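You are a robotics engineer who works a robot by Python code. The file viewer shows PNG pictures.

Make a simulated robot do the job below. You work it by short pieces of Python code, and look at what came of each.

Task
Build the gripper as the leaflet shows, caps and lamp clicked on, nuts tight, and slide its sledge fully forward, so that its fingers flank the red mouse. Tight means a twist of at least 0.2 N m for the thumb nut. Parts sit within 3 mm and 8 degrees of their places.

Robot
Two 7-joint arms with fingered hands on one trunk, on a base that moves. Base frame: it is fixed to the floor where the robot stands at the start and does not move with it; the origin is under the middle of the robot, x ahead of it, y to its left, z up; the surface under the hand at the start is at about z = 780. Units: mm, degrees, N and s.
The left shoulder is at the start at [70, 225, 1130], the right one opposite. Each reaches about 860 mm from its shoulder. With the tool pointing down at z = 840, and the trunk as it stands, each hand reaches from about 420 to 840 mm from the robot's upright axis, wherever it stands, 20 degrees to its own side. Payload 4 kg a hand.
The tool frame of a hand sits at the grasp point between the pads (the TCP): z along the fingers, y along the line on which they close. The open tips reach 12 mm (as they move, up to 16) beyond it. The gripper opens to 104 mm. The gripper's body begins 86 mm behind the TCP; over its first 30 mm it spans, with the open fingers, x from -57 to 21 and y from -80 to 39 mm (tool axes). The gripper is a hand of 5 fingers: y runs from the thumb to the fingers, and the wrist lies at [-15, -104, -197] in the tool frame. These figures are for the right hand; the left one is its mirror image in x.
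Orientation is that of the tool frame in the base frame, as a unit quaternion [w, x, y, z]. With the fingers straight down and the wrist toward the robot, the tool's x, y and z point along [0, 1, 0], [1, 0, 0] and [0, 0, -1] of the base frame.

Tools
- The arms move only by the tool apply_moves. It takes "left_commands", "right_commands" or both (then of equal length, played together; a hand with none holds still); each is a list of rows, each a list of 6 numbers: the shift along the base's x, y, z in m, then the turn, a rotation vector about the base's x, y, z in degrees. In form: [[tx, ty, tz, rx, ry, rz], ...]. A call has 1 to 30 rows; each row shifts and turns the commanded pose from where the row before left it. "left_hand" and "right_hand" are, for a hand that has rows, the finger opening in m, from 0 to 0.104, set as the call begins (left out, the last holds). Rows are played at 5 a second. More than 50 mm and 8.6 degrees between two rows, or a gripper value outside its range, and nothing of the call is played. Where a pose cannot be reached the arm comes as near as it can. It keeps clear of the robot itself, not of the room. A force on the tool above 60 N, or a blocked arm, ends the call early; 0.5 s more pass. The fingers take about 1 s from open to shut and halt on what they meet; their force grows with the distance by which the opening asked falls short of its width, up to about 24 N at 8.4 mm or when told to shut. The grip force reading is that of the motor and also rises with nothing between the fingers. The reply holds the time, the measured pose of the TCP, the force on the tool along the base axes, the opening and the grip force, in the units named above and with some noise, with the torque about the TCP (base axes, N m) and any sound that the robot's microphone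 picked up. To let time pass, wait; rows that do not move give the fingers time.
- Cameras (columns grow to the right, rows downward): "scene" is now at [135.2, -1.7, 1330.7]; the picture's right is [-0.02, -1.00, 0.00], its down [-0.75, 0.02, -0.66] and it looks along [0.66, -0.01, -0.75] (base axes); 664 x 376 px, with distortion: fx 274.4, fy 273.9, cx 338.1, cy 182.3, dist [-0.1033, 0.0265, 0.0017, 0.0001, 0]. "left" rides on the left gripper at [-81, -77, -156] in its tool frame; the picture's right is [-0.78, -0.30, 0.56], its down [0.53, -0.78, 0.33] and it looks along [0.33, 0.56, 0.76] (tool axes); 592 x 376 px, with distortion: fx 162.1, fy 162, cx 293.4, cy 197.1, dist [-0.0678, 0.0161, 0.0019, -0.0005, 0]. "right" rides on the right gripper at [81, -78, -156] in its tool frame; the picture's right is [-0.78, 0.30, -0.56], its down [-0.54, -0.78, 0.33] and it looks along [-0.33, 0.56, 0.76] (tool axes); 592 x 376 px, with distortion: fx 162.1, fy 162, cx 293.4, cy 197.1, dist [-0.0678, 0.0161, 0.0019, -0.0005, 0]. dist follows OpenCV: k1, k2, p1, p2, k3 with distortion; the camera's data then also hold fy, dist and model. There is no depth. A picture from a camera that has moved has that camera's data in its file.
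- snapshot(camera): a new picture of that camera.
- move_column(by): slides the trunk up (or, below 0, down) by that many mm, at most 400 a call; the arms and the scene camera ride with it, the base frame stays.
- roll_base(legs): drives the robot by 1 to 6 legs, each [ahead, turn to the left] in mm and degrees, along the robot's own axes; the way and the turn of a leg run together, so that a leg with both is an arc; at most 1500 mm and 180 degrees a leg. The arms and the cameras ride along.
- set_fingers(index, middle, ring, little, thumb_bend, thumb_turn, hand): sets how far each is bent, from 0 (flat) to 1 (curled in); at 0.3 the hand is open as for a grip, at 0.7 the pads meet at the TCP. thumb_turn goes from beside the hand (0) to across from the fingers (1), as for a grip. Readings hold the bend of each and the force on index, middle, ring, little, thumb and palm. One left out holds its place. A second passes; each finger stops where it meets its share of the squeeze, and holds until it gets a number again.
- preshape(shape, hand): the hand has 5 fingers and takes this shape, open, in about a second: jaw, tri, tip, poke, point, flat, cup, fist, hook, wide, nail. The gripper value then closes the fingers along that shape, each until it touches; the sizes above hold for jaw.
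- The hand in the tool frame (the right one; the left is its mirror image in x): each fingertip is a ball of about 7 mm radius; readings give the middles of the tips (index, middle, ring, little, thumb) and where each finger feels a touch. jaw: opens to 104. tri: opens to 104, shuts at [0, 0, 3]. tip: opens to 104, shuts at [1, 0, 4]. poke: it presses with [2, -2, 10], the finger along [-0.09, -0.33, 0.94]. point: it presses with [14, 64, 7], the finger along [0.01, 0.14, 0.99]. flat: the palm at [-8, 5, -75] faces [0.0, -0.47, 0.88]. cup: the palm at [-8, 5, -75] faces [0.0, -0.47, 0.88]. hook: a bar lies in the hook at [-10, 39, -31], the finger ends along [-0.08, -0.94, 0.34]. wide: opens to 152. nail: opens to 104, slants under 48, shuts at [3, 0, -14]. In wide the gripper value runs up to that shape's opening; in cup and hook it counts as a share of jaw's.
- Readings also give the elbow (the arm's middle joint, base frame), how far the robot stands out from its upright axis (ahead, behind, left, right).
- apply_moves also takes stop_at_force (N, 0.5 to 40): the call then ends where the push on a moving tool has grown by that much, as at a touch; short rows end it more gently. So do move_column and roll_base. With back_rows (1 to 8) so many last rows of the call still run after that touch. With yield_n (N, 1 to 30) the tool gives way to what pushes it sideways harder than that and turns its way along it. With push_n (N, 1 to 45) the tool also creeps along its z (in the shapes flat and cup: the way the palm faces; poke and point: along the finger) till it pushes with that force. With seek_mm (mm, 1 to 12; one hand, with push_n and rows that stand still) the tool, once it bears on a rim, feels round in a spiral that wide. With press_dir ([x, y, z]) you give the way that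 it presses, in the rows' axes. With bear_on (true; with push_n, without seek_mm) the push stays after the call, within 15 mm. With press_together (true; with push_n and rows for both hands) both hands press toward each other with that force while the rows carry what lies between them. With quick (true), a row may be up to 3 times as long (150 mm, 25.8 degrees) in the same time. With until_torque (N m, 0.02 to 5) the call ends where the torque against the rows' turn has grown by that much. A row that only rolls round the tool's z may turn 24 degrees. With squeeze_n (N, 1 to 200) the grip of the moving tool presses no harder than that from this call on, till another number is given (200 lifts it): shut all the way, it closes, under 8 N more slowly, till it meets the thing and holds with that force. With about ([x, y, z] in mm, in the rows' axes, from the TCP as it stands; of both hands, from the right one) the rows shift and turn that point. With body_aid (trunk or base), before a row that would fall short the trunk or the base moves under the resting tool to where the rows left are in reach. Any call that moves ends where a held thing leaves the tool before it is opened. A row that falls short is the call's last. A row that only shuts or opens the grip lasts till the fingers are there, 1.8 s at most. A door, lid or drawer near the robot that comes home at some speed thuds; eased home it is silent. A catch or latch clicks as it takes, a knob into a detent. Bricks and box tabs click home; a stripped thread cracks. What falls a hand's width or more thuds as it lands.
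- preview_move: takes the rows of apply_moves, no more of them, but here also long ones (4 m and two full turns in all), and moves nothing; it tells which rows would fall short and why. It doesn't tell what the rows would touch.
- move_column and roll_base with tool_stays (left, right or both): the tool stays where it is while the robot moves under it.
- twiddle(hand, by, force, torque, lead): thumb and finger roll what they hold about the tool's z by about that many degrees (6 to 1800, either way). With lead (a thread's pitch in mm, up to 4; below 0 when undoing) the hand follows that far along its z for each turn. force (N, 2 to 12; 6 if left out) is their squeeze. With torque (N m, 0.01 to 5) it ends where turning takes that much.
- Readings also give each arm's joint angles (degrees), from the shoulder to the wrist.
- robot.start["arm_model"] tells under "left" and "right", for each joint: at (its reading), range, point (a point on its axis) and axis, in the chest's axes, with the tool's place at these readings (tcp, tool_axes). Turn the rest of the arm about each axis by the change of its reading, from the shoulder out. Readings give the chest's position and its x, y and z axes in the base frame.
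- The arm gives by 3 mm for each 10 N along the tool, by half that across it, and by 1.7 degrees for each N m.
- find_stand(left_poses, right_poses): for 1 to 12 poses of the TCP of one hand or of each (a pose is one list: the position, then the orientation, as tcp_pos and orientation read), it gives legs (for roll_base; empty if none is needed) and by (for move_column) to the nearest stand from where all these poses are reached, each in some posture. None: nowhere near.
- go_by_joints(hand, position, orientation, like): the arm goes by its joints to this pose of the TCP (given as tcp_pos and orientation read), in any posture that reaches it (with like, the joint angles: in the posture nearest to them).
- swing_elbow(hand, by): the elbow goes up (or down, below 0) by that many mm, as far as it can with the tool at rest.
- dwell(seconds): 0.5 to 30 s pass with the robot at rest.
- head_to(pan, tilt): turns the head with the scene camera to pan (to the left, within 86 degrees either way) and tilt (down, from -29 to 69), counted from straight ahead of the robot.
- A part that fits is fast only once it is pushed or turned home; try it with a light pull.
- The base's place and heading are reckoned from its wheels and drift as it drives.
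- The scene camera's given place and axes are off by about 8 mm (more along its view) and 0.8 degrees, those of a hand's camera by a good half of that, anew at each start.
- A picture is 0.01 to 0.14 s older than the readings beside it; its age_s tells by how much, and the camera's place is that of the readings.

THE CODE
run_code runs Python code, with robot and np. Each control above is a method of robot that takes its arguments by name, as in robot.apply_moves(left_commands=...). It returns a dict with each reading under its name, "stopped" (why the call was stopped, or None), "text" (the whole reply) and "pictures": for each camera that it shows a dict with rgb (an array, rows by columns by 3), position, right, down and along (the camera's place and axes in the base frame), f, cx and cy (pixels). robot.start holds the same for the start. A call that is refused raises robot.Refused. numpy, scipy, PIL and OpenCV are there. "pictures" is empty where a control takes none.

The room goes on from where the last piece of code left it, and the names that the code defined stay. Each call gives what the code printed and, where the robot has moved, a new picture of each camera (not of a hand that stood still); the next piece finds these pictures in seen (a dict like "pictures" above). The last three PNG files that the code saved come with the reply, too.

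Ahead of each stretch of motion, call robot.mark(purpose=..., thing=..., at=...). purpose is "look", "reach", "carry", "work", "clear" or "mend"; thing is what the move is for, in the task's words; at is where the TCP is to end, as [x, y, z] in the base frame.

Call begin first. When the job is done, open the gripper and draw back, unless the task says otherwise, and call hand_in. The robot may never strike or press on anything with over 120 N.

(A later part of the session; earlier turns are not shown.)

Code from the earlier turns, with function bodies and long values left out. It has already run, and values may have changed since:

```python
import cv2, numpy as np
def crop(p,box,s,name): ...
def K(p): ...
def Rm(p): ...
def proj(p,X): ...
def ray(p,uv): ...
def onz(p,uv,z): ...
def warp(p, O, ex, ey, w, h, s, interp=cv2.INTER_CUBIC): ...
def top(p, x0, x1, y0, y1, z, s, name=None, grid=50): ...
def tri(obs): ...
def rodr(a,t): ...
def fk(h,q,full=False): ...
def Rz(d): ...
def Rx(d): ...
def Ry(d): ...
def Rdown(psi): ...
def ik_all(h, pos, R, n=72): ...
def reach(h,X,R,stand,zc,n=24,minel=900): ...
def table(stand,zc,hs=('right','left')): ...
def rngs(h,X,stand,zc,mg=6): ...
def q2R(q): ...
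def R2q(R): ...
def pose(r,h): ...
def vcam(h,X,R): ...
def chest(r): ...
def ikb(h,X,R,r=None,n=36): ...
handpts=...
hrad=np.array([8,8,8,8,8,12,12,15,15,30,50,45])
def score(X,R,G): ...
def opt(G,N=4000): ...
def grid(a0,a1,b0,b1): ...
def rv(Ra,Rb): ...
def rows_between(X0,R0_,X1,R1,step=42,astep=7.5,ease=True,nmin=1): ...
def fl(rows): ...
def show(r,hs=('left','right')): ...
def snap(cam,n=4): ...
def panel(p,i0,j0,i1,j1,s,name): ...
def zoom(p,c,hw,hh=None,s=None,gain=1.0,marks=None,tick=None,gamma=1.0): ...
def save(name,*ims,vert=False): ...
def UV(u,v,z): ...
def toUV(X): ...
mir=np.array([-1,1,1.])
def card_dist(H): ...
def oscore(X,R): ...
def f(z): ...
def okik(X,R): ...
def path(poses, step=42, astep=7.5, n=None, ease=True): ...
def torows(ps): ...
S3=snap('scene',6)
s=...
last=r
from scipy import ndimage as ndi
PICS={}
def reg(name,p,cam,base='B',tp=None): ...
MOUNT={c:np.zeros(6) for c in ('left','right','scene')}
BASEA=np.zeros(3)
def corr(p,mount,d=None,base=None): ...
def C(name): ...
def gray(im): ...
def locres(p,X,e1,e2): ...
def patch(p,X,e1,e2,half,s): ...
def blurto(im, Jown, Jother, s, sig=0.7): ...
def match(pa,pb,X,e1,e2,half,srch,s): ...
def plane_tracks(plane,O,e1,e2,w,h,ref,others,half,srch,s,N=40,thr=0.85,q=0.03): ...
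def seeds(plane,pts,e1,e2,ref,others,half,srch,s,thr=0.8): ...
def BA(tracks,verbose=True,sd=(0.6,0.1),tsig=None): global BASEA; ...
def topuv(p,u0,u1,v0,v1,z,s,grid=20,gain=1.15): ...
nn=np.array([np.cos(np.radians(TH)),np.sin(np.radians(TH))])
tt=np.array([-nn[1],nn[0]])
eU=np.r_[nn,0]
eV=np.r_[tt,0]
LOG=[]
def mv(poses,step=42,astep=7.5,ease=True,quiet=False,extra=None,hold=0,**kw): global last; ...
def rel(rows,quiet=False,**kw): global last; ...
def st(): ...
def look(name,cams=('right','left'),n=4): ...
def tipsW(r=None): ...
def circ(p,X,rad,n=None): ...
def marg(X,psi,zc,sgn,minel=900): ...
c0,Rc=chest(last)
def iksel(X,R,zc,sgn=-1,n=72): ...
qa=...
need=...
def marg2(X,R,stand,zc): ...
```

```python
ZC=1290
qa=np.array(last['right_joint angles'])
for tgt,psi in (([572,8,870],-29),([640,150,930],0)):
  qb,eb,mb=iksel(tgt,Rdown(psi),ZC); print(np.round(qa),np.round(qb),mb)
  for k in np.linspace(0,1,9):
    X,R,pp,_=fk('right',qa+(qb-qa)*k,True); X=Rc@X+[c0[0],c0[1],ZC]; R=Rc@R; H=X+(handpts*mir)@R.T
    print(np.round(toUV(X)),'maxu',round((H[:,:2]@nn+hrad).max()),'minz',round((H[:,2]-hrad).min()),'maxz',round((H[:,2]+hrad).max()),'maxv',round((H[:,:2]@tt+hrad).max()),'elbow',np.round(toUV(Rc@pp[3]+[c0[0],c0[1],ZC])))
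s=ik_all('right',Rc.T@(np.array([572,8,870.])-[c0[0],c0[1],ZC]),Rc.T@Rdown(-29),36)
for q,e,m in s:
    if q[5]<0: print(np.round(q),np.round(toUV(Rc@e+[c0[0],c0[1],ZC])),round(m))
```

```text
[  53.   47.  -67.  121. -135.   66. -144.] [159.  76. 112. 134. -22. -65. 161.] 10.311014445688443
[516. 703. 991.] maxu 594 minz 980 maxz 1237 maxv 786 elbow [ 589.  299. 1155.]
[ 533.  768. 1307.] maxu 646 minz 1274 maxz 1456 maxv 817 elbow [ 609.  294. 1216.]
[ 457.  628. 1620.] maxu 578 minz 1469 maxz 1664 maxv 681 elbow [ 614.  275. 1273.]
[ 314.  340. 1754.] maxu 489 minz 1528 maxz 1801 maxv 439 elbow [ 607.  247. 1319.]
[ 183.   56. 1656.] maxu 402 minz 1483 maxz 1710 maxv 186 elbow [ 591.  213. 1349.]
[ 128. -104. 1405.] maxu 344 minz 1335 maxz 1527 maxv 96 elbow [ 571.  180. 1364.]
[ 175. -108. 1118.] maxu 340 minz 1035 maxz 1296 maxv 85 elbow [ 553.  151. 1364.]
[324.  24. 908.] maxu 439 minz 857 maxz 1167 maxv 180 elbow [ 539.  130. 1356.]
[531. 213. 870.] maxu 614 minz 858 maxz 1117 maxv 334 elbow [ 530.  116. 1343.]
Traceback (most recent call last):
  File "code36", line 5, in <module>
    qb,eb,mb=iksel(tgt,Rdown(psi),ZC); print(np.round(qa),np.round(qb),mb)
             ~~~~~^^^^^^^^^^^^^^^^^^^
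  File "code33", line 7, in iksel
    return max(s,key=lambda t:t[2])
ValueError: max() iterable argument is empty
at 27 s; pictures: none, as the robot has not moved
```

```python
def sols(X,R,stand,zc,sgn,n=36):
    Rb=Rz(stand[2]); s=ik_all('right',Rb.T@(np.array(X,float)-[stand[0],stand[1],zc]),Rb.T@R,n)
    return [t for t in s if t[1][2]+zc>900 and (t[1][1]<-170 or t[1][0]>250) and t[0][5]*sgn>0 and t[0][2]<15 and t[0][1]<125 and t[0][0]<130]
for q,e,m in sorted(ik_all('right',Rc.T@(np.array([572,8,870.])-[c0[0],c0[1],ZC]),Rc.T@Rdown(-29),36),key=lambda t:t[0][5]>0):
    print(np.round(q),np.round(toUV(Rc@e+[c0[0],c0[1],ZC])),round(m))
need={'servo':((560,-2,815),-29),'serv151':((560,-2,815),151),'servoP':(UV(567,677,830),-21),'armA':((775,-17,800),93),'armAP':(UV(605,620,818),29),'armBP':(UV(530,620,818),109),
'linkB':((605,80,800),-10),'lB170':((605,80,800),170),'linkA':((650,-278,800),23),'fingA':((725,-185,800),3),'fingB':((455,-130,800),141),'fingNP':(UV(515,570,828),-16),'tipN':(UV(522,508,840),30),'plate':((465,-318,800),-79),'nutR':(UV(567,703,860),20),'or2':((528,-110,805),-21),'spacer':((570,-395,810),-45)}
for sgn in (-1,1):
  print(' '*22+''.join('%7s'%k for k in need))
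  for back,hd in ((0,21.3),(0,0),(0,-15),(100,0)):
    for zc in (1060,1130,1220,1300):
        stand=(246-back*0.932,395-back*0.363,hd)
        print('%3d %5.1f %5d       '%(back,hd,zc)+''.join('%7d'%min(max([t[2] for t in sols(np.array(X)+[0,0,dz],Rdown(p),stand,zc,sgn)],default=-1) for dz in (0,50)) for X,p in need.values()))
```

```text
[159.  76. 112. 134. -22. -65. 161.] [ 530.  116. 1343.] 10
[-21. 104. -68. 134. -22. -65. 161.] [ 530.  116. 1343.] 10
[  18.  103. -102.  134.  -21.  -61.  151.] [ 494.   82. 1341.] 10
[  50.  107. -128.  134.  -19.  -58.  141.] [ 454.   53. 1333.] 10
[  69.  113. -141.  134.  -17.  -55.  130.] [ 412.   31. 1319.] 6
[-63.  14.  37. 134.  13. -53.  46.] [ 150.   84. 1130.] 3
[-57.   7.  41. 134.  17. -55.  35.] [ 131.  119. 1100.] 9
[-51.   1.  45. 134.  19. -58.  24.] [ 120.  158. 1071.] 10
[-44.  -5.  50. 134.  21. -61.  14.] [ 116.  200. 1045.] 10
[-37. -11.  55. 134.  22. -65.   4.] [ 120.  245. 1022.] 10
[-29. -16.  61. 134.  23. -68.  -6.] [ 131.  289. 1004.] 7
[-21. -19.  68. 134.  23. -72. -15.] [150. 334. 991.] 4
[-12. -22.  76. 134.  22. -76. -24.] [175. 376. 983.] 1
[ 17. -23. 101. 134.  16. -85. -51.] [282. 477. 991.] 0
[ 26. -20. 109. 134.  14. -87. -60.] [ 325.  499. 1004.] 3
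[ 35. -17. 116. 134.  10. -89. -69.] [ 368.  515. 1022.] 6
[ 43. -12. 123. 134.   7. -91. -79.] [ 412.  522. 1045.] 10
[ 50.  -7. 129. 134.   4. -92. -88.] [ 455.  522. 1071.] 10
[ 57.  -1. 134. 134.  -0. -92. -98.] [ 495.  514. 1099.] 10
[  63.    5.  138.  134.   -4.  -92. -107.] [ 531.  498. 1130.] 9
[  69.   12.  142.  134.   -7.  -91. -116.] [ 562.  475. 1162.] 5
[  75.   19.  145.  134.  -11.  -89. -126.] [ 587.  446. 1193.] 2
[131.  71. 134. 134. -23. -68. 171.] [ 561.  155. 1341.] 1
[-49. 109. -46. 134. -23. -68. 171.] [ 561.  155. 1341.] 1
[159.  76. 112. 134. 158.  65. -19.] [ 530.  116. 1343.] 6
[-21. 104. -68. 134. 158.  65. -19.] [ 530.  116. 1343.] 6
[  18.  103. -102.  134.  159.   61.  -29.] [ 494.   82. 1341.] 5
[  50.  107. -128.  134.  161.   58.  -39.] [ 454.   53. 1333.] 3
[  69.  113. -141.  134.  163.   55.  -50.] [ 412.   31. 1319.] 1
[ -57.    7.   41.  134. -163.   55. -145.] [ 131.  119. 1100.] 1
[ -51.    1.   45.  134. -161.   58. -156.] [ 120.  158. 1071.] 3
[ -44.   -5.   50.  134. -159.   61. -166.] [ 116.  200. 1045.] 5
[ -21.  -19.   68.  134. -157.   72.  165.] [150. 334. 991.] 4
[ -12.  -22.   76.  134. -158.   76.  156.] [175. 376. 983.] 1
[  17.  -23.  101.  134. -164.   85.  129.] [282. 477. 991.] 0
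[116.  65. 144. 134. 157.  72.  -0.] [ 587.  197. 1332.] 3
[-64. 115. -36. 134. 157.  72.  -0.] [ 587.  197. 1332.] 2
[131.  71. 134. 134. 157.  68.  -9.] [ 561.  155. 1341.] 7
[-49. 109. -46. 134. 157.  68.  -9.] [ 561.  155. 1341.] 7
                        servoserv151 servoP   armA  armAP  armBP  linkB  lB170  linkA  fingA  fingB fingNP   tipN  plate   nutR    or2 spacer
  0  21.3  1060            -1     15     22     29     17     29     -1     21     29     -1     -1      0     -1     14     23     -1     31
  0  21.3  1130            -1     27     23     23     18     31     -1     23     37     24     -1      2     -1     26     23     -1     37
  0  21.3  1220             1     27     25     38     24     36      0     30     30     37      6      8     -1     37     27     10     33
  0  21.3  1300            13     14     27     41     33     45     13     32     -1     23      0     18     10     -1     34     -1     32
  0   0.0  1060            -1     24     27     29     35     45     -1     16     35     50     18     18      7     -1     39     -1     39
  0   0.0  1130            -1     20     26     32     36     50     -1     21     24     51     22     18      8     25     39     -1     41
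  0   0.0  1220             3     27     27     35     42     48      5     29     45     63     19     24     13     36     38     17     45
  0   0.0  1300            14     33     27     18     49     43     17     30     20     59     18     27     22      9     35     27     43
  0 -15.0  1060             0     16     12     24     35     29      3     19     43     58     19     27     20     37     19     12     59
  0 -15.0  1130             2     22     12     28     35     28      6     20     48     66     20     26     20     39     19     14     64
  0 -15.0  1220            10     28     11     -1     32     25     14     26     34     62     23     27     25     46     18     21     54
  0 -15.0  1300            20     30      9     -1     29     20     25     26     -1     46     20     28     33     55     16     31     37
100   0.0  1060             4     15     21     21     43     36      8     15     45     61     23     32     28     35     28     12     50
100   0.0  1130             5     22     20     10     42     35     11     19     50     68     23     32     28     37     27     14     51
100   0.0  1220            13     28     17     -1     39     30     18     25     36     60     25     32     33     44     25     21     57
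100   0.0  1300            23     30     11     -1     34     20     29     24     -1     43     23     34     41     25     21     31     41
                        servoserv151 servoP   armA  armAP  armBP  linkB  lB170  linkA  fingA  fingB fingNP   tipN  plate   nutR    or2 spacer
  0  21.3  1060            -1     15     22     37     17     29     -1     21     29     -1     -1      0     -1     14     23     -1     31
  0  21.3  1130            -1     27     23     42     18     31     -1     23     37     26     -1      2     -1     26     23     -1     37
  0  21.3  1220             1     33     25     42     10     36      0     30     30     38     32      8     -1     17     18     21     33
  0  21.3  1300             9     14     23     45      2     45      7     40     -1     23     46     17      1     -1      9     31     32
  0   0.0  1060            -1     24     27     29     35     45     -1     16     50     25     24     18      7     -1     39     -1     20
  0   0.0  1130            -1     20     26     34     32     46     -1     21     48     27     31     18      8     25     35     -1     28
  0   0.0  1220            -1     27     26     41     21     48     -1     29     45     13     40     21     10     16     27     17     14
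  0   0.0  1300            -1     34     22     18     12     43     -1     34     20     28     35     16      2      8     19     11      5
  0 -15.0  1060             0     16     12     26     35     29      3     19     48      7     23     27     20     37     19     12     13
  0 -15.0  1130             2     22     12     30     34     28      6     20     49     19     21     26     20     33     19     14     16
  0 -15.0  1220            -1     28     11     -1     30     25     -1     26     34     24     23     21     17     20     18     17     16
  0 -15.0  1300            -1     32      7     -1     26     20     -1     30     -1     30     31     17      9     13     16     11     12
100   0.0  1060             4     15     21     23     34     36      8     15     45     18     25     32     28     35     28     12     22
100   0.0  1130             5     22     20     10     36     35     11     19     51     14     24     32     28     34     27     14     27
100   0.0  1220             0     28     17     -1     37     30      0     25     36     19     25     26     20     23     25     10     28
100   0.0  1300            -1     32     11     -1     32     20     -1     29     -1     26     35     22     12     16     21      7     17
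at 27 s; pictures: none, as the robot has not moved
```

```python
def nat(X,R,stand,zc,n=18):
    Rb=Rz(stand[2]); s=ik_all('right',Rb.T@(np.array(X,float)-[stand[0],stand[1],zc]),Rb.T@R,n)
    return max([min(m,q[3]-20) for q,e,m in s if e[2]+zc>900 and (e[1]<-190 or e[0]>270) and q[5]<0 and q[2]<15 and q[1]<95 and -25<q[0]<120],default=-1)
T=lambda p,t=0: Rdown(p)@Ry(t)
needs={'servo':((560,-2,815),[T(-29)]),'serv151':((560,-2,815),[T(151)]),'servoP':(UV(567,677,830),[T(-21)]),'armA':((775,-17,800),[T(93)]),'armAP':(UV(605,620,818),[T(29)]),'armB':((655,-373,800),[T(23,-15)]),'armBP':(UV(530,620,818),[T(109,-15)]),
'linkB':((605,80,800),[T(-10)]),'linkA':((650,-278,800),[T(23)]),'fingA':((725,-185,800),[T(3)]),'fingB':((455,-130,800),[T(141)]),'fingNP':(UV(515,570,828),[T(-16)]),'plate':((465,-318,800),[T(-79)]),'nutR':(UV(567,703,860),[T(20)]),'cap1':((842,50,800),[T(45)]),'or2':((528,-110,805),[T(-21)])}
print(T(23,-15)[:,2])
print(' '*24+''.join('%7s'%k for k in needs))
for u0,v0,hd in ((20,400,0),(20,400,15),(20,330,0),(20,330,15),(-40,380,10),(-40,330,10),(-40,330,25),(60,400,-5),(-80,330,25)):
    xy=UV(u0,v0,0)
    for zc in (1080,1160,1240):
        stand=(xy[0],xy[1],hd)
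        print('%4d %4d %4d %5d    '%(u0,v0,hd,zc)+''.join('%7d'%min(nat(np.array(X)+[0,0,dz],Rs[0],stand,zc) for dz in (0,45)) for X,Rs in needs.values()))
print(toUV(c0))
```

```text
[ 0.10112866 -0.23824419 -0.96592583]
                          servoserv151 servoP   armA  armAP   armB  armBP  linkB  linkA  fingA  fingB fingNP  plate   nutR   cap1    or2
  20  400    0  1080          3     12     22     11     45     20     46      7     36     56      8     27     -1     29     37     -1
  20  400    0  1160          7     18     21     -1     43      8     45     12     29     50     14     28     -1     29     30     -1
  20  400    0  1240         14     23     18     -1     40     -5     41     20     13     39     19     33     -1     27     14     -1
  20  400   15  1080         -1     -1     25     29     42     -1     44     -1     -1     -1     -1     21     -1     45     53     -1
  20  400   15  1160         -1      3     27     25     45     -1     47     -1     -1     -1     -1     23     -1     43     47     -1
  20  400   15  1240         -1     23     33      7     51     -1     53     -1     -1     -1     -1     28     -1     48     36     -1
  20  330    0  1080          4     17      7     12     32     40     34     11     50     58      0     25     -1     15     34     -1
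  20  330    0  1160          7     22      5     -1     30     32     32     15     44     56     19     27     -1     14     26     -1
  20  330    0  1240         15     27     -1     -1     27     18     28     23     32     46     24     26     -1     11      7     -1
  20  330   15  1080         -1      4     27     29     47     -1     55      0     -1     -1     -1     24     -1     40     52     -1
  20  330   15  1160         -1     23     29     28     53     -1     56      5     -1     -1     -1     24     -1     39     46     -1
  20  330   15  1240         -1     28     27     12     50     -1     52     14     -1     47     -1     29     -1     36     35     -1
 -40  380   10  1080         -1      9     30     -1     52     -1     51     13     22     46     -1     27     -1     40     23     -1
 -40  380   10  1160         -1     15     32     -1     52     -1     51     17     11     39     -1     31     -1     39     12     -1
 -40  380   10  1240         20     20     28     -1     44     -1     41     25     -1     26     20     36     -1     36     -1     -1
 -40  330   10  1080          9     12     23     -1     46     20     46     15     35     51     -1     27     -1     30     21     -1
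 -40  330   10  1160         12     18     21     -1     43      8     40     19     27     45      2     32     -1     29      9     -1
 -40  330   10  1240         20     23     12     -1     32     -5     29     27     10     33     21     37     -1     25     -3     -1
 -40  330   25  1080         -1     -1     27     14     49     -1     53     -1     -1     -1     -1     23     -1     44     39     -1
 -40  330   25  1160         -1     -1     32     -1     56     -1     59     -1     -1     -1     -1     28     -1     46     32     -1
 -40  330   25  1240         -1     23     38     -1     53     -1     51     -1     -1     -1     -1     33     -1     49     17     -1
  60  400   -5  1080         -1     15     15     27     38     34     40      3     46     58     10     27     -1     22     46     -1
  60  400   -5  1160          2     21     14     17     37     25     39      8     40     58     16     26     -1     22     39     -1
  60  400   -5  1240         11     25     12     -1     34      7     36     16     27     48     21     28     -1     20     27     19
 -80  330   25  1080         -1      9     31     -1     52     -1     50     -1     -1     -1     -1     27     -1     45     20     -1
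 -80  330   25  1160         -1     15     36     -1     52     -1     49     -1     -1     37     -1     32     -1     48      8     -1
 -80  330   25  1240         -1     21     33     -1     43     -1     40     26     -1     24     -1     37     -1     40     -7     -1
[  87.1467106   456.78398706 1129.1       ]
at 27 s; pictures: none, as the robot has not moved
```

```python
stand=(194,377,-5); ZC=1215; Rb=Rz(-5); cb=np.array([194,377,ZC])
print(''.join('%7s'%k for k in needs)); print(''.join('%7d'%min(nat(np.array(X)+[0,0,dz],Rs[0],stand,ZC) for dz in (0,45)) for X,Rs in needs.values()))
print('armA tilt',[(t,round(nat((775,-17,800),T(93,t),stand,ZC))) for t in (0,-8,-15)],'armB',[(t,round(nat((655,-373,800),T(23,t),stand,ZC))) for t in (-10,-15,-20)])
qa=np.array(last['right_joint angles'])
for tgt,psi in (([572,8,870],-29),([640,120,900],-10)):
  S=[t for t in ik_all('right',Rb.T@(np.array(tgt,float)-cb),Rb.T@Rdown(psi),72) if t[0][5]<0 and t[0][2]<15 and t[0][1]<95 and t[0][0]>-25]
  for q,e,m in S[::2]: print(np.round(q),np.round(toUV(Rb@e+cb)),round(m))
  qb=min([t for t in S if t[2]>5],key=lambda t:np.abs(t[0][:4]-qa[:4]).sum())[0]; print('->',np.round(qb))
  for k in np.linspace(0,1,9):
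    X,R,pp,_=fk('right',qa+(qb-qa)*k,True); X=Rb@X+cb; R=Rb@R; H=X+(handpts*mir)@R.T
    print(np.round(toUV(X)),'maxu',round((H[:,:2]@nn+hrad).max()),'minz',round((H[:,2]-hrad).min()),'maxz',round((H[:,2]+hrad).max()),'maxv',round((H[:,:2]@tt+hrad).max()),'elbow',np.round(toUV(Rb@pp[3]+cb)))
```

```text
servoserv151 servoP   armA  armAP   armB  armBP  linkB  linkA  fingA  fingB fingNP  plate   nutR   cap1    or2
     10     21     17     -1     39     -1     40     15     20     45     17     30     -1     25     25     -1
armA tilt [(0, -1), (-8, 11), (-15, 23)] armB [(-10, -1), (-15, -1), (-20, 7)]
[ 108.   72. -146.  133.   24.  -65.  109.] [ 368.  -43. 1234.] 1
[  81.   78. -115.  133.   24.  -69.  100.] [ 343.  -59. 1194.] 11
[ 37.  78. -67. 133.  24. -73.  91.] [ 318.  -67. 1151.] 11
[  9.  72. -35. 133.  23. -77.  82.] [ 293.  -65. 1109.] 11
[ -2.  65. -20. 133.  21. -80.  73.] [ 268.  -56. 1066.] 11
[ -7.  56. -11. 133.  19. -84.  64.] [ 246.  -37. 1026.] 11
[ -9.  47.  -5. 133.  16. -86.  55.] [225. -12. 989.] 11
[-10.  38.  -0. 133.  13. -89.  46.] [207.  21. 956.] 11
[-10.  29.   4. 133.  10. -91.  37.] [193.  60. 929.] 11
[ -9.  21.   8. 133.   6. -92.  28.] [182. 104. 907.] 11
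[ -7.  12.  12. 133.   3. -93.  18.] [176. 151. 893.] 11
-> [ 37.  78. -67. 133.  24. -73.  91.]
[539. 453. 916.] maxu 634 minz 905 maxz 1162 maxv 528 elbow [ 426.   58. 1079.]
[467. 504. 949.] maxu 580 minz 913 maxz 1160 maxv 548 elbow [ 414.   38. 1082.]
[ 445.  531. 1021.] maxu 553 minz 933 maxz 1179 maxv 566 elbow [ 401.   20. 1087.]
[ 484.  525. 1083.] maxu 593 minz 976 maxz 1144 maxv 562 elbow [ 387.    2. 1094.]
[ 553.  485. 1097.] maxu 583 minz 996 maxz 1146 maxv 542 elbow [ 373.  -15. 1102.]
[ 610.  423. 1058.] maxu 638 minz 948 maxz 1125 maxv 490 elbow [ 359.  -30. 1112.]
[624. 351. 988.] maxu 657 minz 952 maxz 1121 maxv 433 elbow [ 345.  -44. 1124.]
[594. 280. 919.] maxu 663 minz 890 maxz 1118 maxv 351 elbow [ 331.  -56. 1137.]
[531. 213. 870.] maxu 614 minz 858 maxz 1117 maxv 334 elbow [ 318.  -67. 1151.]
[ 114.   45. -145.  129.   33.  -56.  112.] [ 455.   69. 1297.] 2
[ 105.   52. -134.  129.   34.  -61.  103.] [ 447.   41. 1258.] 13
[  93.   57. -119.  129.   34.  -66.   95.] [ 435.   21. 1215.] 15
[  77.   60. -100.  129.   33.  -72.   87.] [ 420.    7. 1171.] 15
[ 59.  60. -80. 129.  32. -77.  78.] [ 403.    2. 1126.] 15
[ 43.  57. -62. 129.  29. -81.  70.] [ 383.    5. 1082.] 15
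[ 31.  52. -47. 129.  26. -86.  62.] [ 362.   16. 1039.] 15
[ 22.  46. -35. 129.  23. -89.  54.] [ 340.   35. 1000.] 15
[ 16.  38. -26. 129.  19. -93.  45.] [318.  61. 966.] 15
[ 12.  30. -19. 129.  15. -95.  36.] [296.  94. 937.] 15
[ 10.  22. -13. 129.  10. -97.  27.] [275. 131. 914.] 15
[  8.  13.  -8. 129.   5. -99.  18.] [257. 173. 899.] 15
[  7.   4.  -3. 129.  -1. -99.   8.] [240. 218. 891.] 15
[  7.  -4.   2. 129.  -6. -98.  -1.] [226. 265. 891.] 15
[  8. -13.   7. 129. -11. -97. -10.] [216. 312. 899.] 10
[  9. -22.  12. 129. -16. -95. -19.] [209. 357. 914.] 1
-> [ 51.  59. -71. 129.  31. -79.  74.]
[539. 453. 916.] maxu 634 minz 905 maxz 1162 maxv 528 elbow [ 426.   58. 1079.]
[463. 522. 962.] maxu 578 minz 928 maxz 1170 maxv 569 elbow [ 423.   51. 1082.]
[ 436.  560. 1049.] maxu 547 minz 963 maxz 1202 maxv 600 elbow [ 419.   44. 1085.]
[ 472.  564. 1128.] maxu 591 minz 1012 maxz 1184 maxv 606 elbow [ 415.   36. 1087.]
[ 547.  538. 1155.] maxu 596 minz 1039 maxz 1202 maxv 595 elbow [ 411.   29. 1090.]
[ 614.  494. 1119.] maxu 644 minz 985 maxz 1160 maxv 559 elbow [ 407.   22. 1093.]
[ 640.  443. 1042.] maxu 663 minz 981 maxz 1158 maxv 521 elbow [ 402.   16. 1097.]
[616. 392. 960.] maxu 679 minz 929 maxz 1149 maxv 463 elbow [ 398.    9. 1100.]
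[554. 342. 900.] maxu 645 minz 888 maxz 1147 maxv 436 elbow [ 393.    3. 1104.]
at 27 s; pictures: none, as the robot has not moved
```

```python
robot.mark(purpose="clear",thing="sledge knob",at=[736,471,930])
rel([[0.3,0.8,0],[0,0,0],[0,0,8],[0,0,22]],right_hand=0.045)
last=robot.move_column(by=72,tool_stays='left'); show(last)
robot.mark(purpose="reach",thing="motor",at=[572,8,870])
last=robot.roll_base(legs=[[-55,0],[0,-26.4]],tool_stays='left'); show(last); print(last['robot x, y, heading'],last['chest position'])
```

```text
t 30.0 stop: None | X [734.2 469.1 859.3] uv [516.7 701.5] psi 55.2 z [ 0.001 -0.003] F [-0.1, 0.2, -0.3] T [0.0, -0.01, -0.02] w 44.4 g 0.0
   tips [-0.1, 30.1, 4.1] [-0.3, -29.9, 3.5] ff [0.0, 0.0, 0.0, 0.0, 0.0, 0.1] q [56.9, 46.9, -65.4, 122.1, -130.7, 70.4, -143.6] el [664.6, 70.9, 1004.3]
t 31.8 stopped: None
left [558.6 555.8 798. ] psi 39.0 z [-0.145 -0.824 -0.548] F [0.4, 0.3, 0.5] T [0.05, 0.02, 0.0] w 103.7 g 0.1 q [18.2, 36.3, -47.3, 116.9, 52.6, -76.9, 94.3] el [254.9, 833.4, 942.7]
right [733.8 469.2 932. ] psi 55.2 z [ 0.001 -0.003 -1.   ] F [0.0, 1.4, -0.8] T [-0.05, -0.04, 0.01] w 44.4 g 0.1 q [57.0, 46.9, -65.4, 122.1, -130.7, 70.5, -143.6] el [666.3, 70.7, 1076.0]
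t 37.9 stopped: None
left [556.8 557.7 798.2] psi 39.8 z [-0.134 -0.826 -0.548] F [0.6, -0.3, -0.2] T [-0.03, 0.04, 0.0] w 103.7 g 0.1 q [-9.4, 66.1, -24.8, 124.0, 60.3, -52.5, 105.0] el [300.1, 892.2, 1058.5]
right [667.1 230.8 932.1] psi 28.8 z [ 0.002 -0.001 -1.   ] F [0.0, -0.5, 0.2] T [0.01, -0.01, -0.02] w 44.4 g 0.2 q [57.0, 46.9, -65.5, 122.3, -130.9, 70.6, -143.0] el [430.7, -98.4, 1079.1]
[192.0, 375.0, -4.6] [194.6, 373.3, 1200.5]
at 38 s; pictures: scene, right, left
```

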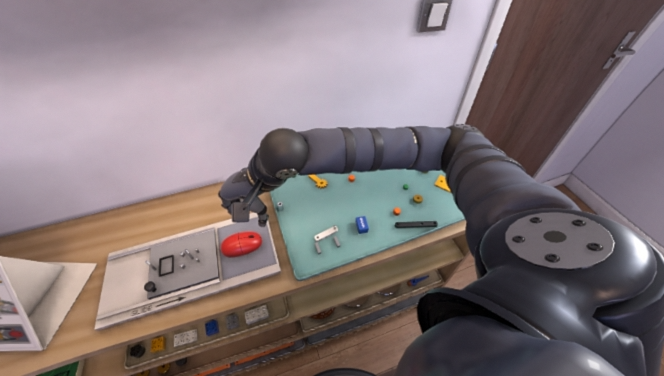

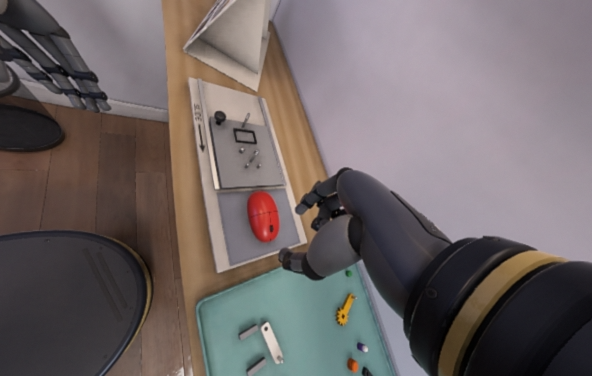

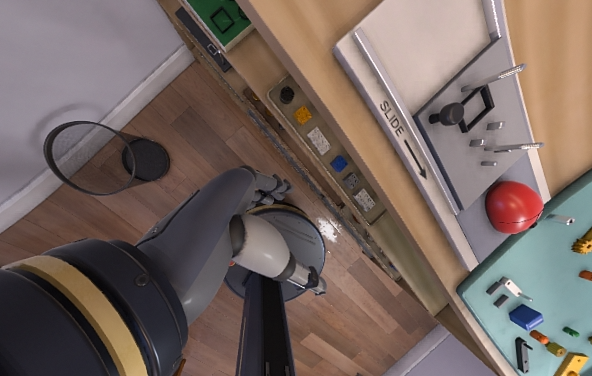

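```python
for k in PICS: 
    if PICS[k]['base']=='B': PICS[k]['base']='B'
look('5',('right','left','scene'),6)
for k in ('R5','L5','S5'): PICS[k]['base']='C'
Xs=UV(521,198,872)
last=robot.go_by_joints(hand='right',position=[float(v) for v in Xs],orientation=R2q(Rdown(-29)),like=[37,75,-65,133,24,-73,91]); st()
look('6',('right','left','scene'),6)
for k in ('R6','L6','S6'): PICS[k]['base']='C'
crop(C('R6'),(0,0,592,376),2.5,'a.png')
```

```text
t 43.0 stop: None | X [558.5  -2.  872.4] uv [521.9 198.7] psi -28.9 z [0.001 0.003] F [0.3, 0.0, -0.2] T [-0.01, 0.02, -0.01] w 44.4 g 0.0
   tips [-0.1, 30.1, 4.1] [-0.3, -29.9, 3.5] ff [0.0, 0.0, 0.1, 0.1, 0.0, 0.0] q [33.1, 83.6, -62.6, 137.0, 25.5, -71.5, 91.6] el [258.9, -186.1, 1162.3]
at 43 s; pictures: scene, right, a.png
```

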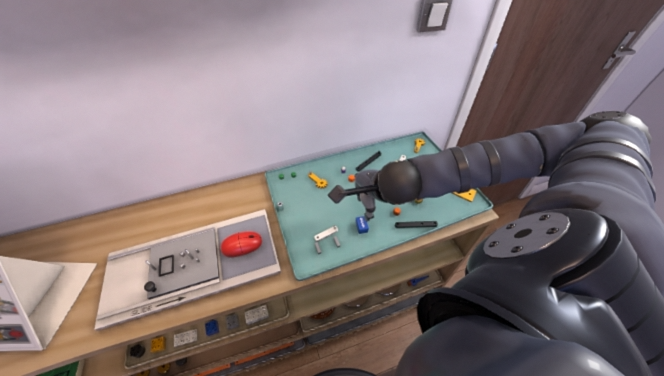

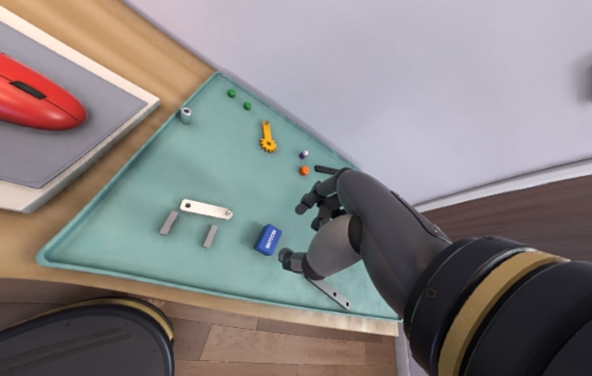

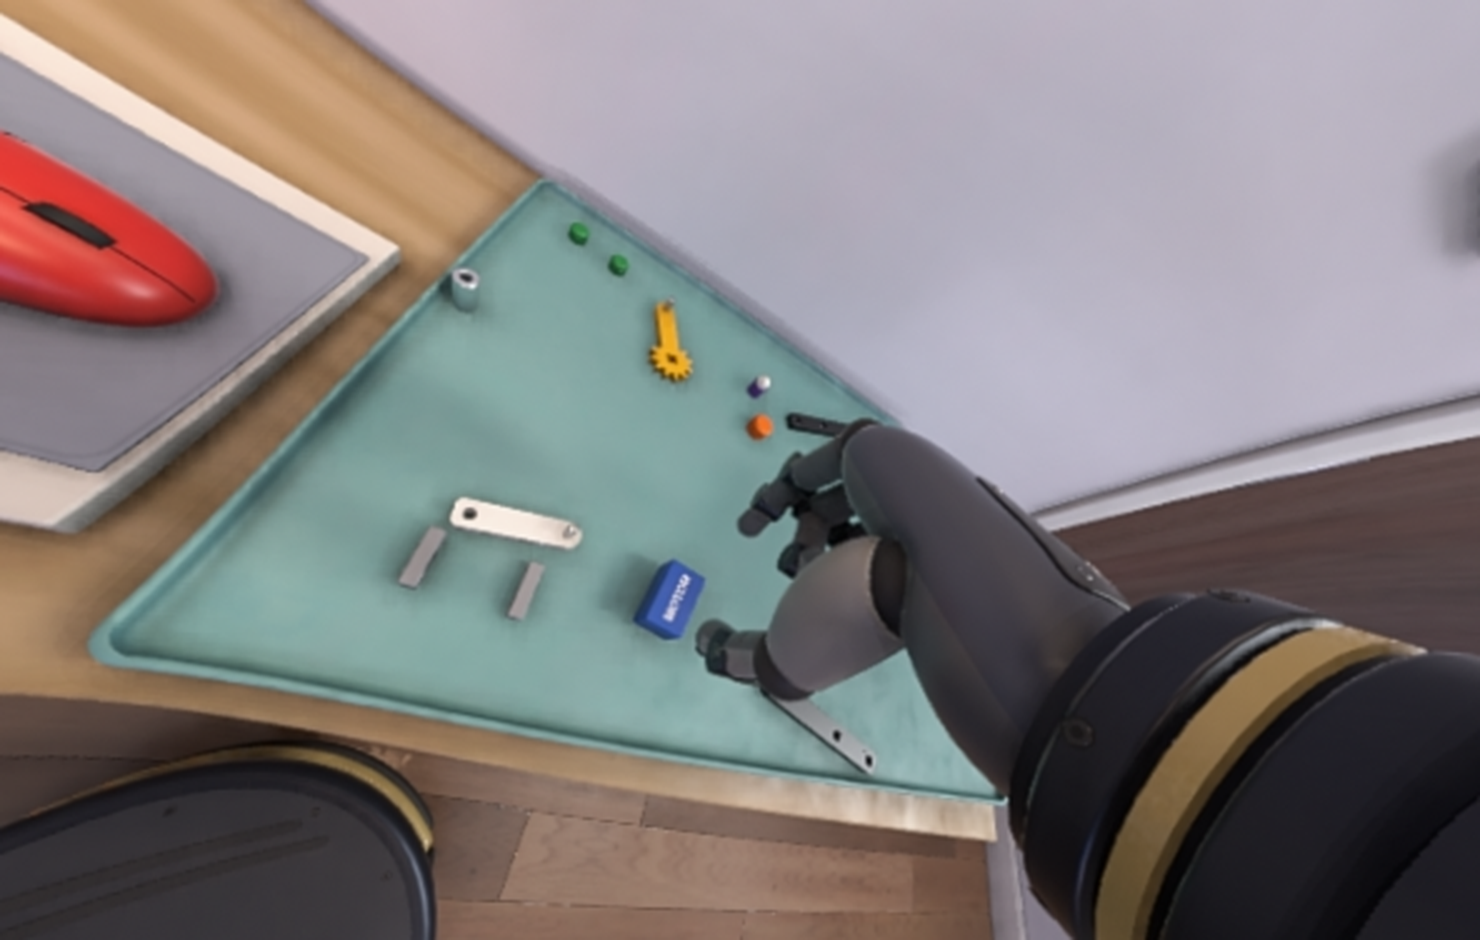

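```python
for r in LOG: print(r['time'],r['left_tcp_pos'],r['left_orientation'],r['chest position'],r['robot x, y, heading'],r['pictures']['scene']['position'] if 'scene' in r['pictures'] else '')
for k in ('L2','L3','L4','L5','L6','R2','R3','R4','R5','R6'):
    X,R=PICS[k]['tp']; p=PICS[k]['p']; print(k,X,p['position'],np.round(R.T@(p['position']-X),1))
save('a.png',topuv(C('R6'),440,820,0,420,797,3.4))
save('b.png',topuv(C('R5'),440,820,100,840,797,2))
save('c.png',topuv(C('S5'),440,820,-200,840,797,1.45))
```

```text
20.6 [558.5, 554.3, 798.7] [0.063, 0.268, 0.838, -0.47] [246.2, 394.5, 1130.8] [245.4, 396.8, 21.4] 
21.9 [558.4, 554.4, 798.7] [0.063, 0.268, 0.838, -0.47] [246.1, 394.6, 1130.8] [245.4, 396.8, 21.4] 
27.0 [558.6, 556.2, 798.5] [0.063, 0.269, 0.838, -0.47] [245.4, 395.0, 1129.1] [245.3, 396.8, 21.3] 
30.0 [558.5, 555.8, 798.6] [0.064, 0.268, 0.838, -0.471] [246.2, 393.6, 1129.4] [245.4, 396.8, 21.4] 
L2 [558.5 554.  798.4] [610.9 617.7 971. ] [ -81.3  -77.3 -155. ]
L3 [558.5 554.3 798.7] [610.9 618.1 971.3] [ -81.3  -77.2 -155. ]
L4 [558.6 556.2 798.5] [610.9 619.7 972.3] [ -81.8  -78.2 -155.5]
L5 [556.8 557.7 798.2] [607.6 623.6 971.6] [ -80.8  -77.9 -156.2]
L6 [556.9 557.6 798.3] [607.6 623.4 971.7] [ -80.8  -77.9 -156.1]
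R2 [769.5 536.3 908.6] [ 659.1  519.5 1064.6] [  81.3  -77.6 -155.5]
R3 [773.8 563.6 830. ] [659.7 547.9 984.5] [  84.   -77.6 -155.1]
R4 [735.9 471.  831. ] [622.3 452.6 985.4] [  82.2  -78.3 -155.5]
R5 [667.1 230.8 932.1] [ 559.8  264.7 1087.5] [  81.2  -77.5 -155.6]
R6 [558.5  -2.  872.4] [ 528.9  105.7 1027.4] [  80.4  -78.1 -154.7]
at 43 s; pictures: a.png, b.png, c.png
```

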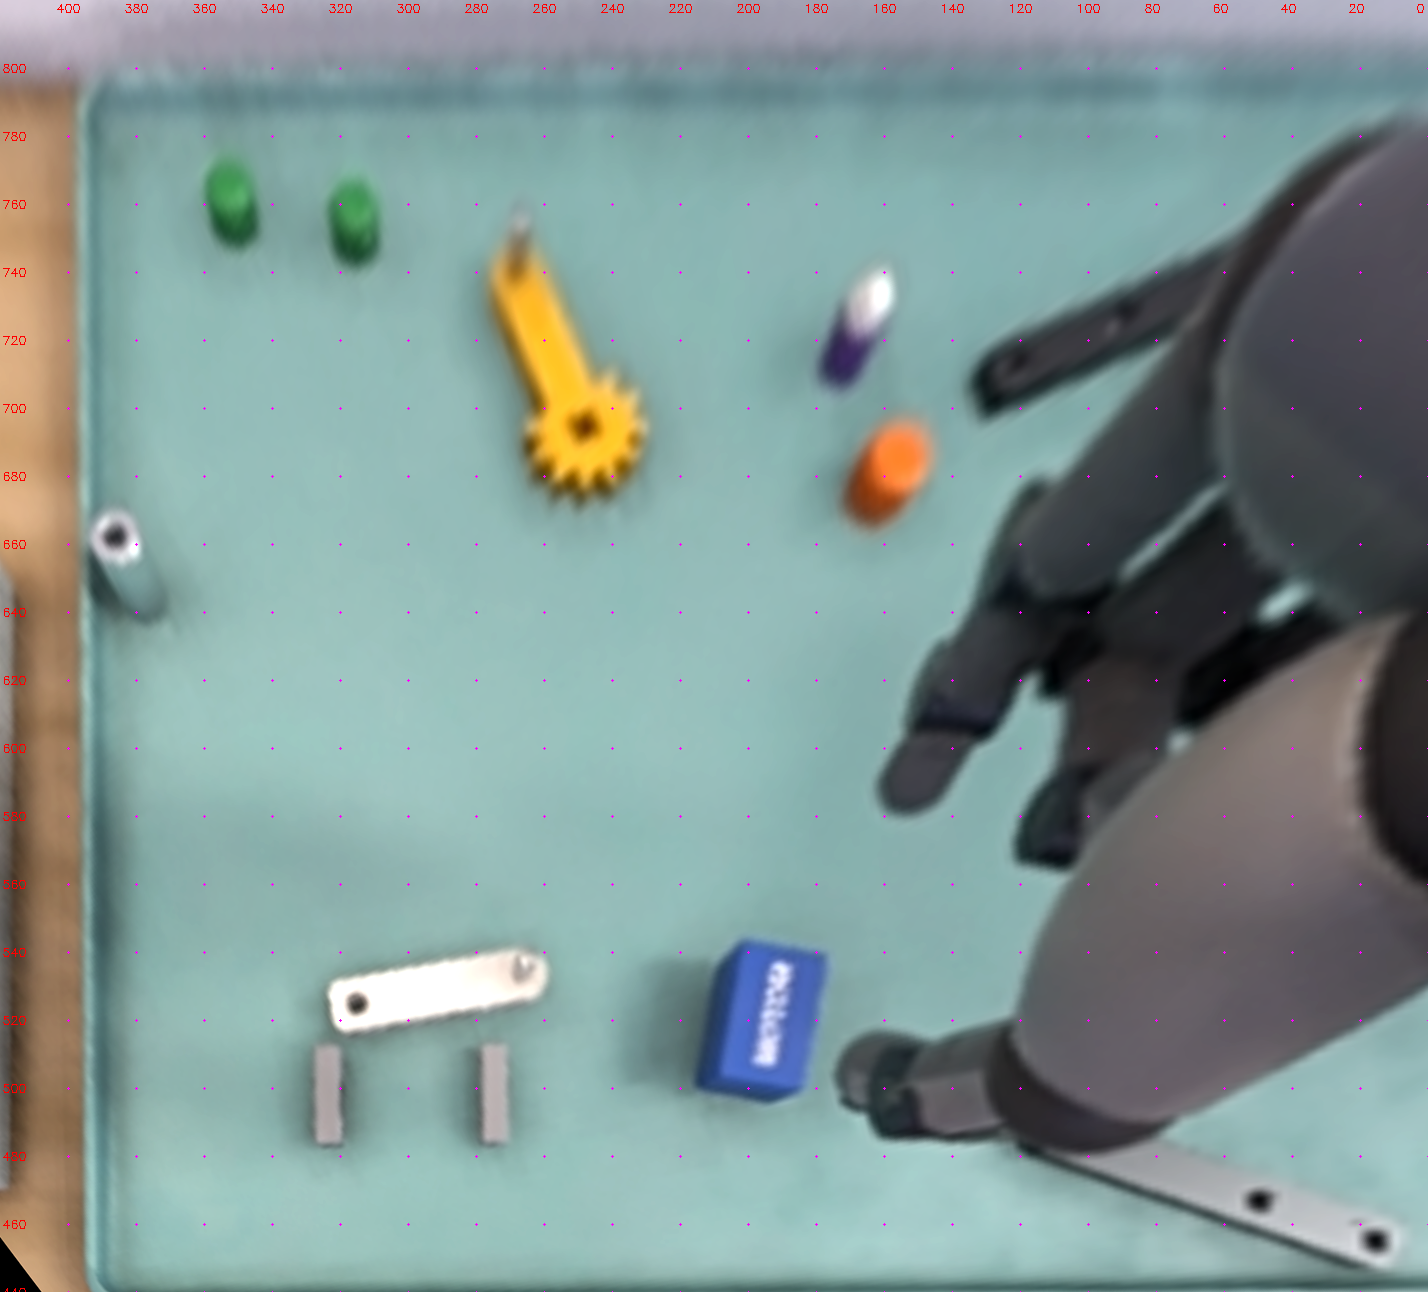

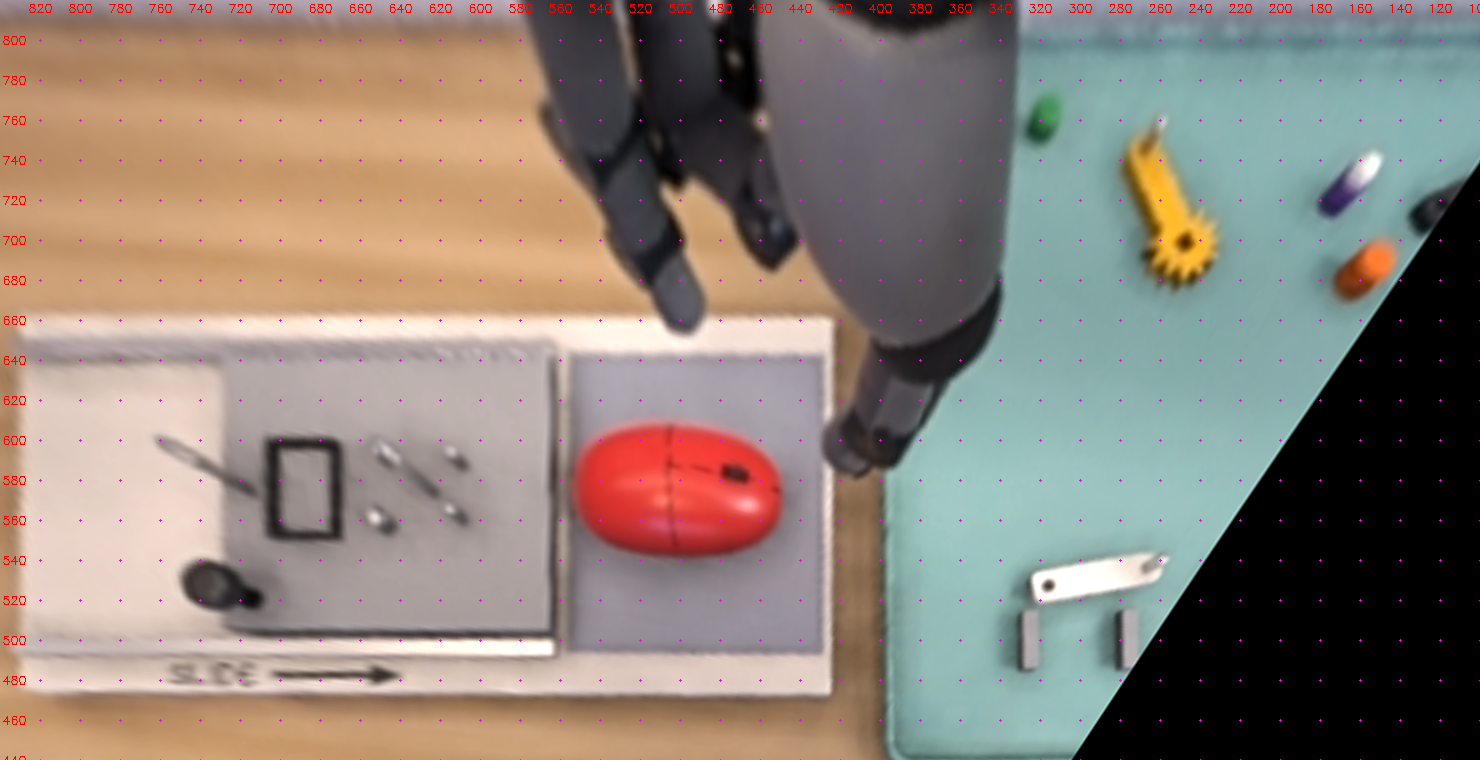

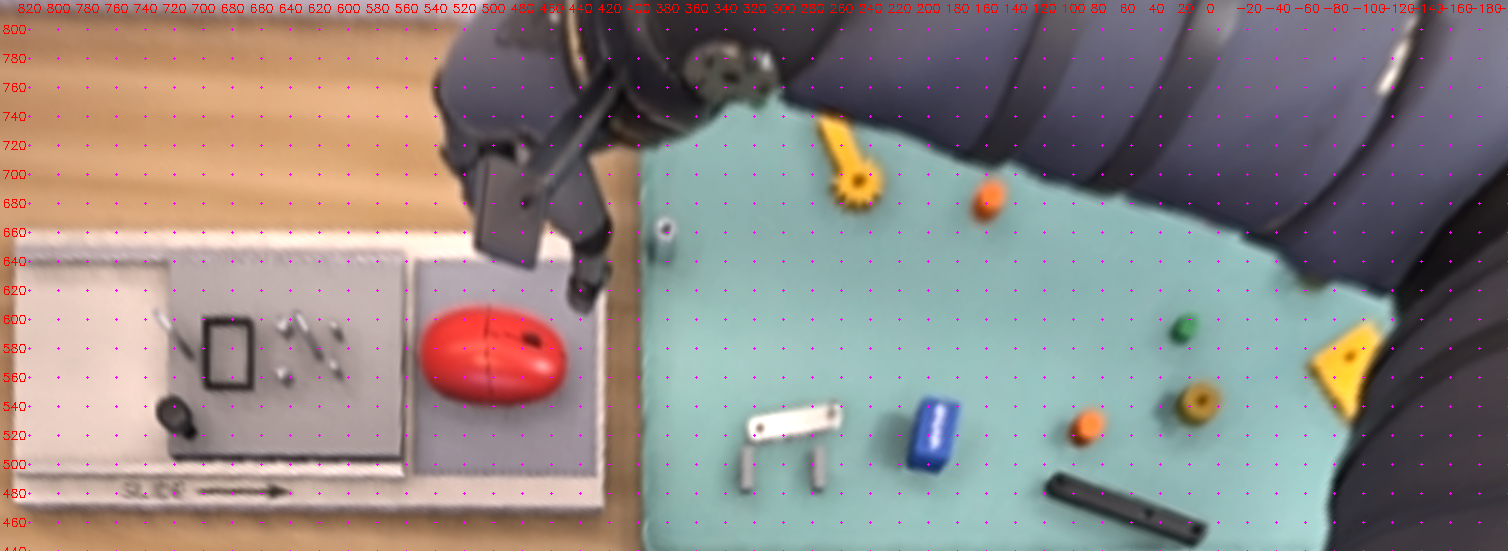

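```python
BASES={'A':BASEA.copy(),'B':np.zeros(3),'C':None}
def C(name):
    e=PICS[name]; return corr(e['p'],MOUNT[e['cam']],e['d'],BASES[e['base']])
def blob(p,X,rad,srch=5,dark=True,s=4,chan=None):
    half=rad*1.9+srch; n=int(half*s)
    im=warp(p,X-eU*n/s-eV*n/s,eU,eV,(2*n+1.01)/s,(2*n+1.01)/s,s).astype(np.float32)
    g=im.mean(2) if chan is None else im@np.array(chan,np.float32)
    sg=rad*s/1.3; lg=ndi.gaussian_laplace(g,sg)*sg**2*(1 if dark else -1)
    yy,xx=np.mgrid[-n:n+1,-n:n+1]; l2=np.where(np.hypot(xx,yy)<=srch*s,lg,-1e9)
    j,i=np.unravel_index(l2.argmax(),l2.shape)
    di=(lg[j,i+1]-lg[j,i-1])/(2*(2*lg[j,i]-lg[j,i+1]-lg[j,i-1])); dj=(lg[j+1,i]-lg[j-1,i])/(2*(2*lg[j,i]-lg[j+1,i]-lg[j-1,i]))
    return X+eU*(i+di-n)/s+eV*(j+dj-n)/s,lg[j,i]
holes=dict(linkB=(UV(525,315,797),2.2,['R0','S0','L0','S0b','S2','S3','L2','R5','S5','L5','R6','S6']),
 gearA=(UV(696,248,797),3,['R0','S0','L0','S0b','R5','S5','R6','S6']),
 spacer1=(UV(651,381,814),2.6,['R0','S2','S3','L2','S5','L5','R6','S6']),
 fB1=(UV(467,48,797),2.4,['R0','S0','R6','L2','L5']),fB2=(UV(456,14,797),2.4,['R0','R6','L2','L5']),
 nut1=(UV(542,14,808),2.4,['R0','S0','S5','S6']),plate1=(UV(577,-94,797),2.4,['R0','S0','S5','S6']))
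TH_=[]; ims=[]
for n,(X,rad,ks) in holes.items():
    o={}; row=[]
    for k in ks:
        p=C(k); Y,sc=blob(p,X,rad,6); o[k]=proj(p,Y)
        im=warp(p,Y+eU*14+eV*14,-eV,-eU,28,28,4).copy(); cv2.drawMarker(im,(56,56),(255,0,255),0,5); cv2.putText(im,k+' %d'%sc,(2,10),0,0.4,(255,0,0)); row.append(im)
    ims.append(np.hstack(row)); TH_.append(dict(X=X,plane=None,obs=o,name=n,sig=0.35))
save('a.png',*ims,vert=True)
TT=seeds('track',[UV(480,v,798) for v in (742,728,714,700,650)],eU,eV,'R4',['R3','R2','L2','L3','L4','L5','R5','S2','S5','R1','L1a'],13,10,2)
save('b.png',zoom(C('L5'),(485,125),65,65,s=8,gain=1.2))
save('c.png',zoom(C('R4'),(315,295),45,45,s=9,gain=1.3),zoom(C('R5'),(240,145),35,35,s=10,gain=1.2))
```

```text
track [480. 742. 798.] ['R4', 'R3', 'R2', 'L5', 'R5', 'S5']
track [480. 728. 798.] ['R4', 'R3', 'R2', 'L2', 'L5', 'R5', 'S2', 'S5']
track [480. 714. 798.] ['R4', 'R3', 'R2', 'L2', 'L3', 'L4', 'L5', 'R5', 'S2', 'S5', 'L1a']
track [480. 700. 798.] ['R4', 'L3', 'L4']
track [480. 650. 798.] ['R4', 'R2', 'L2', 'L3', 'L4', 'L5', 'R5', 'S2', 'S5']
zoom origin 420 60 scale 8
zoom origin 270 250 scale 9
zoom origin 205 110 scale 10
at 43 s; pictures: a.png, b.png, c.png
```

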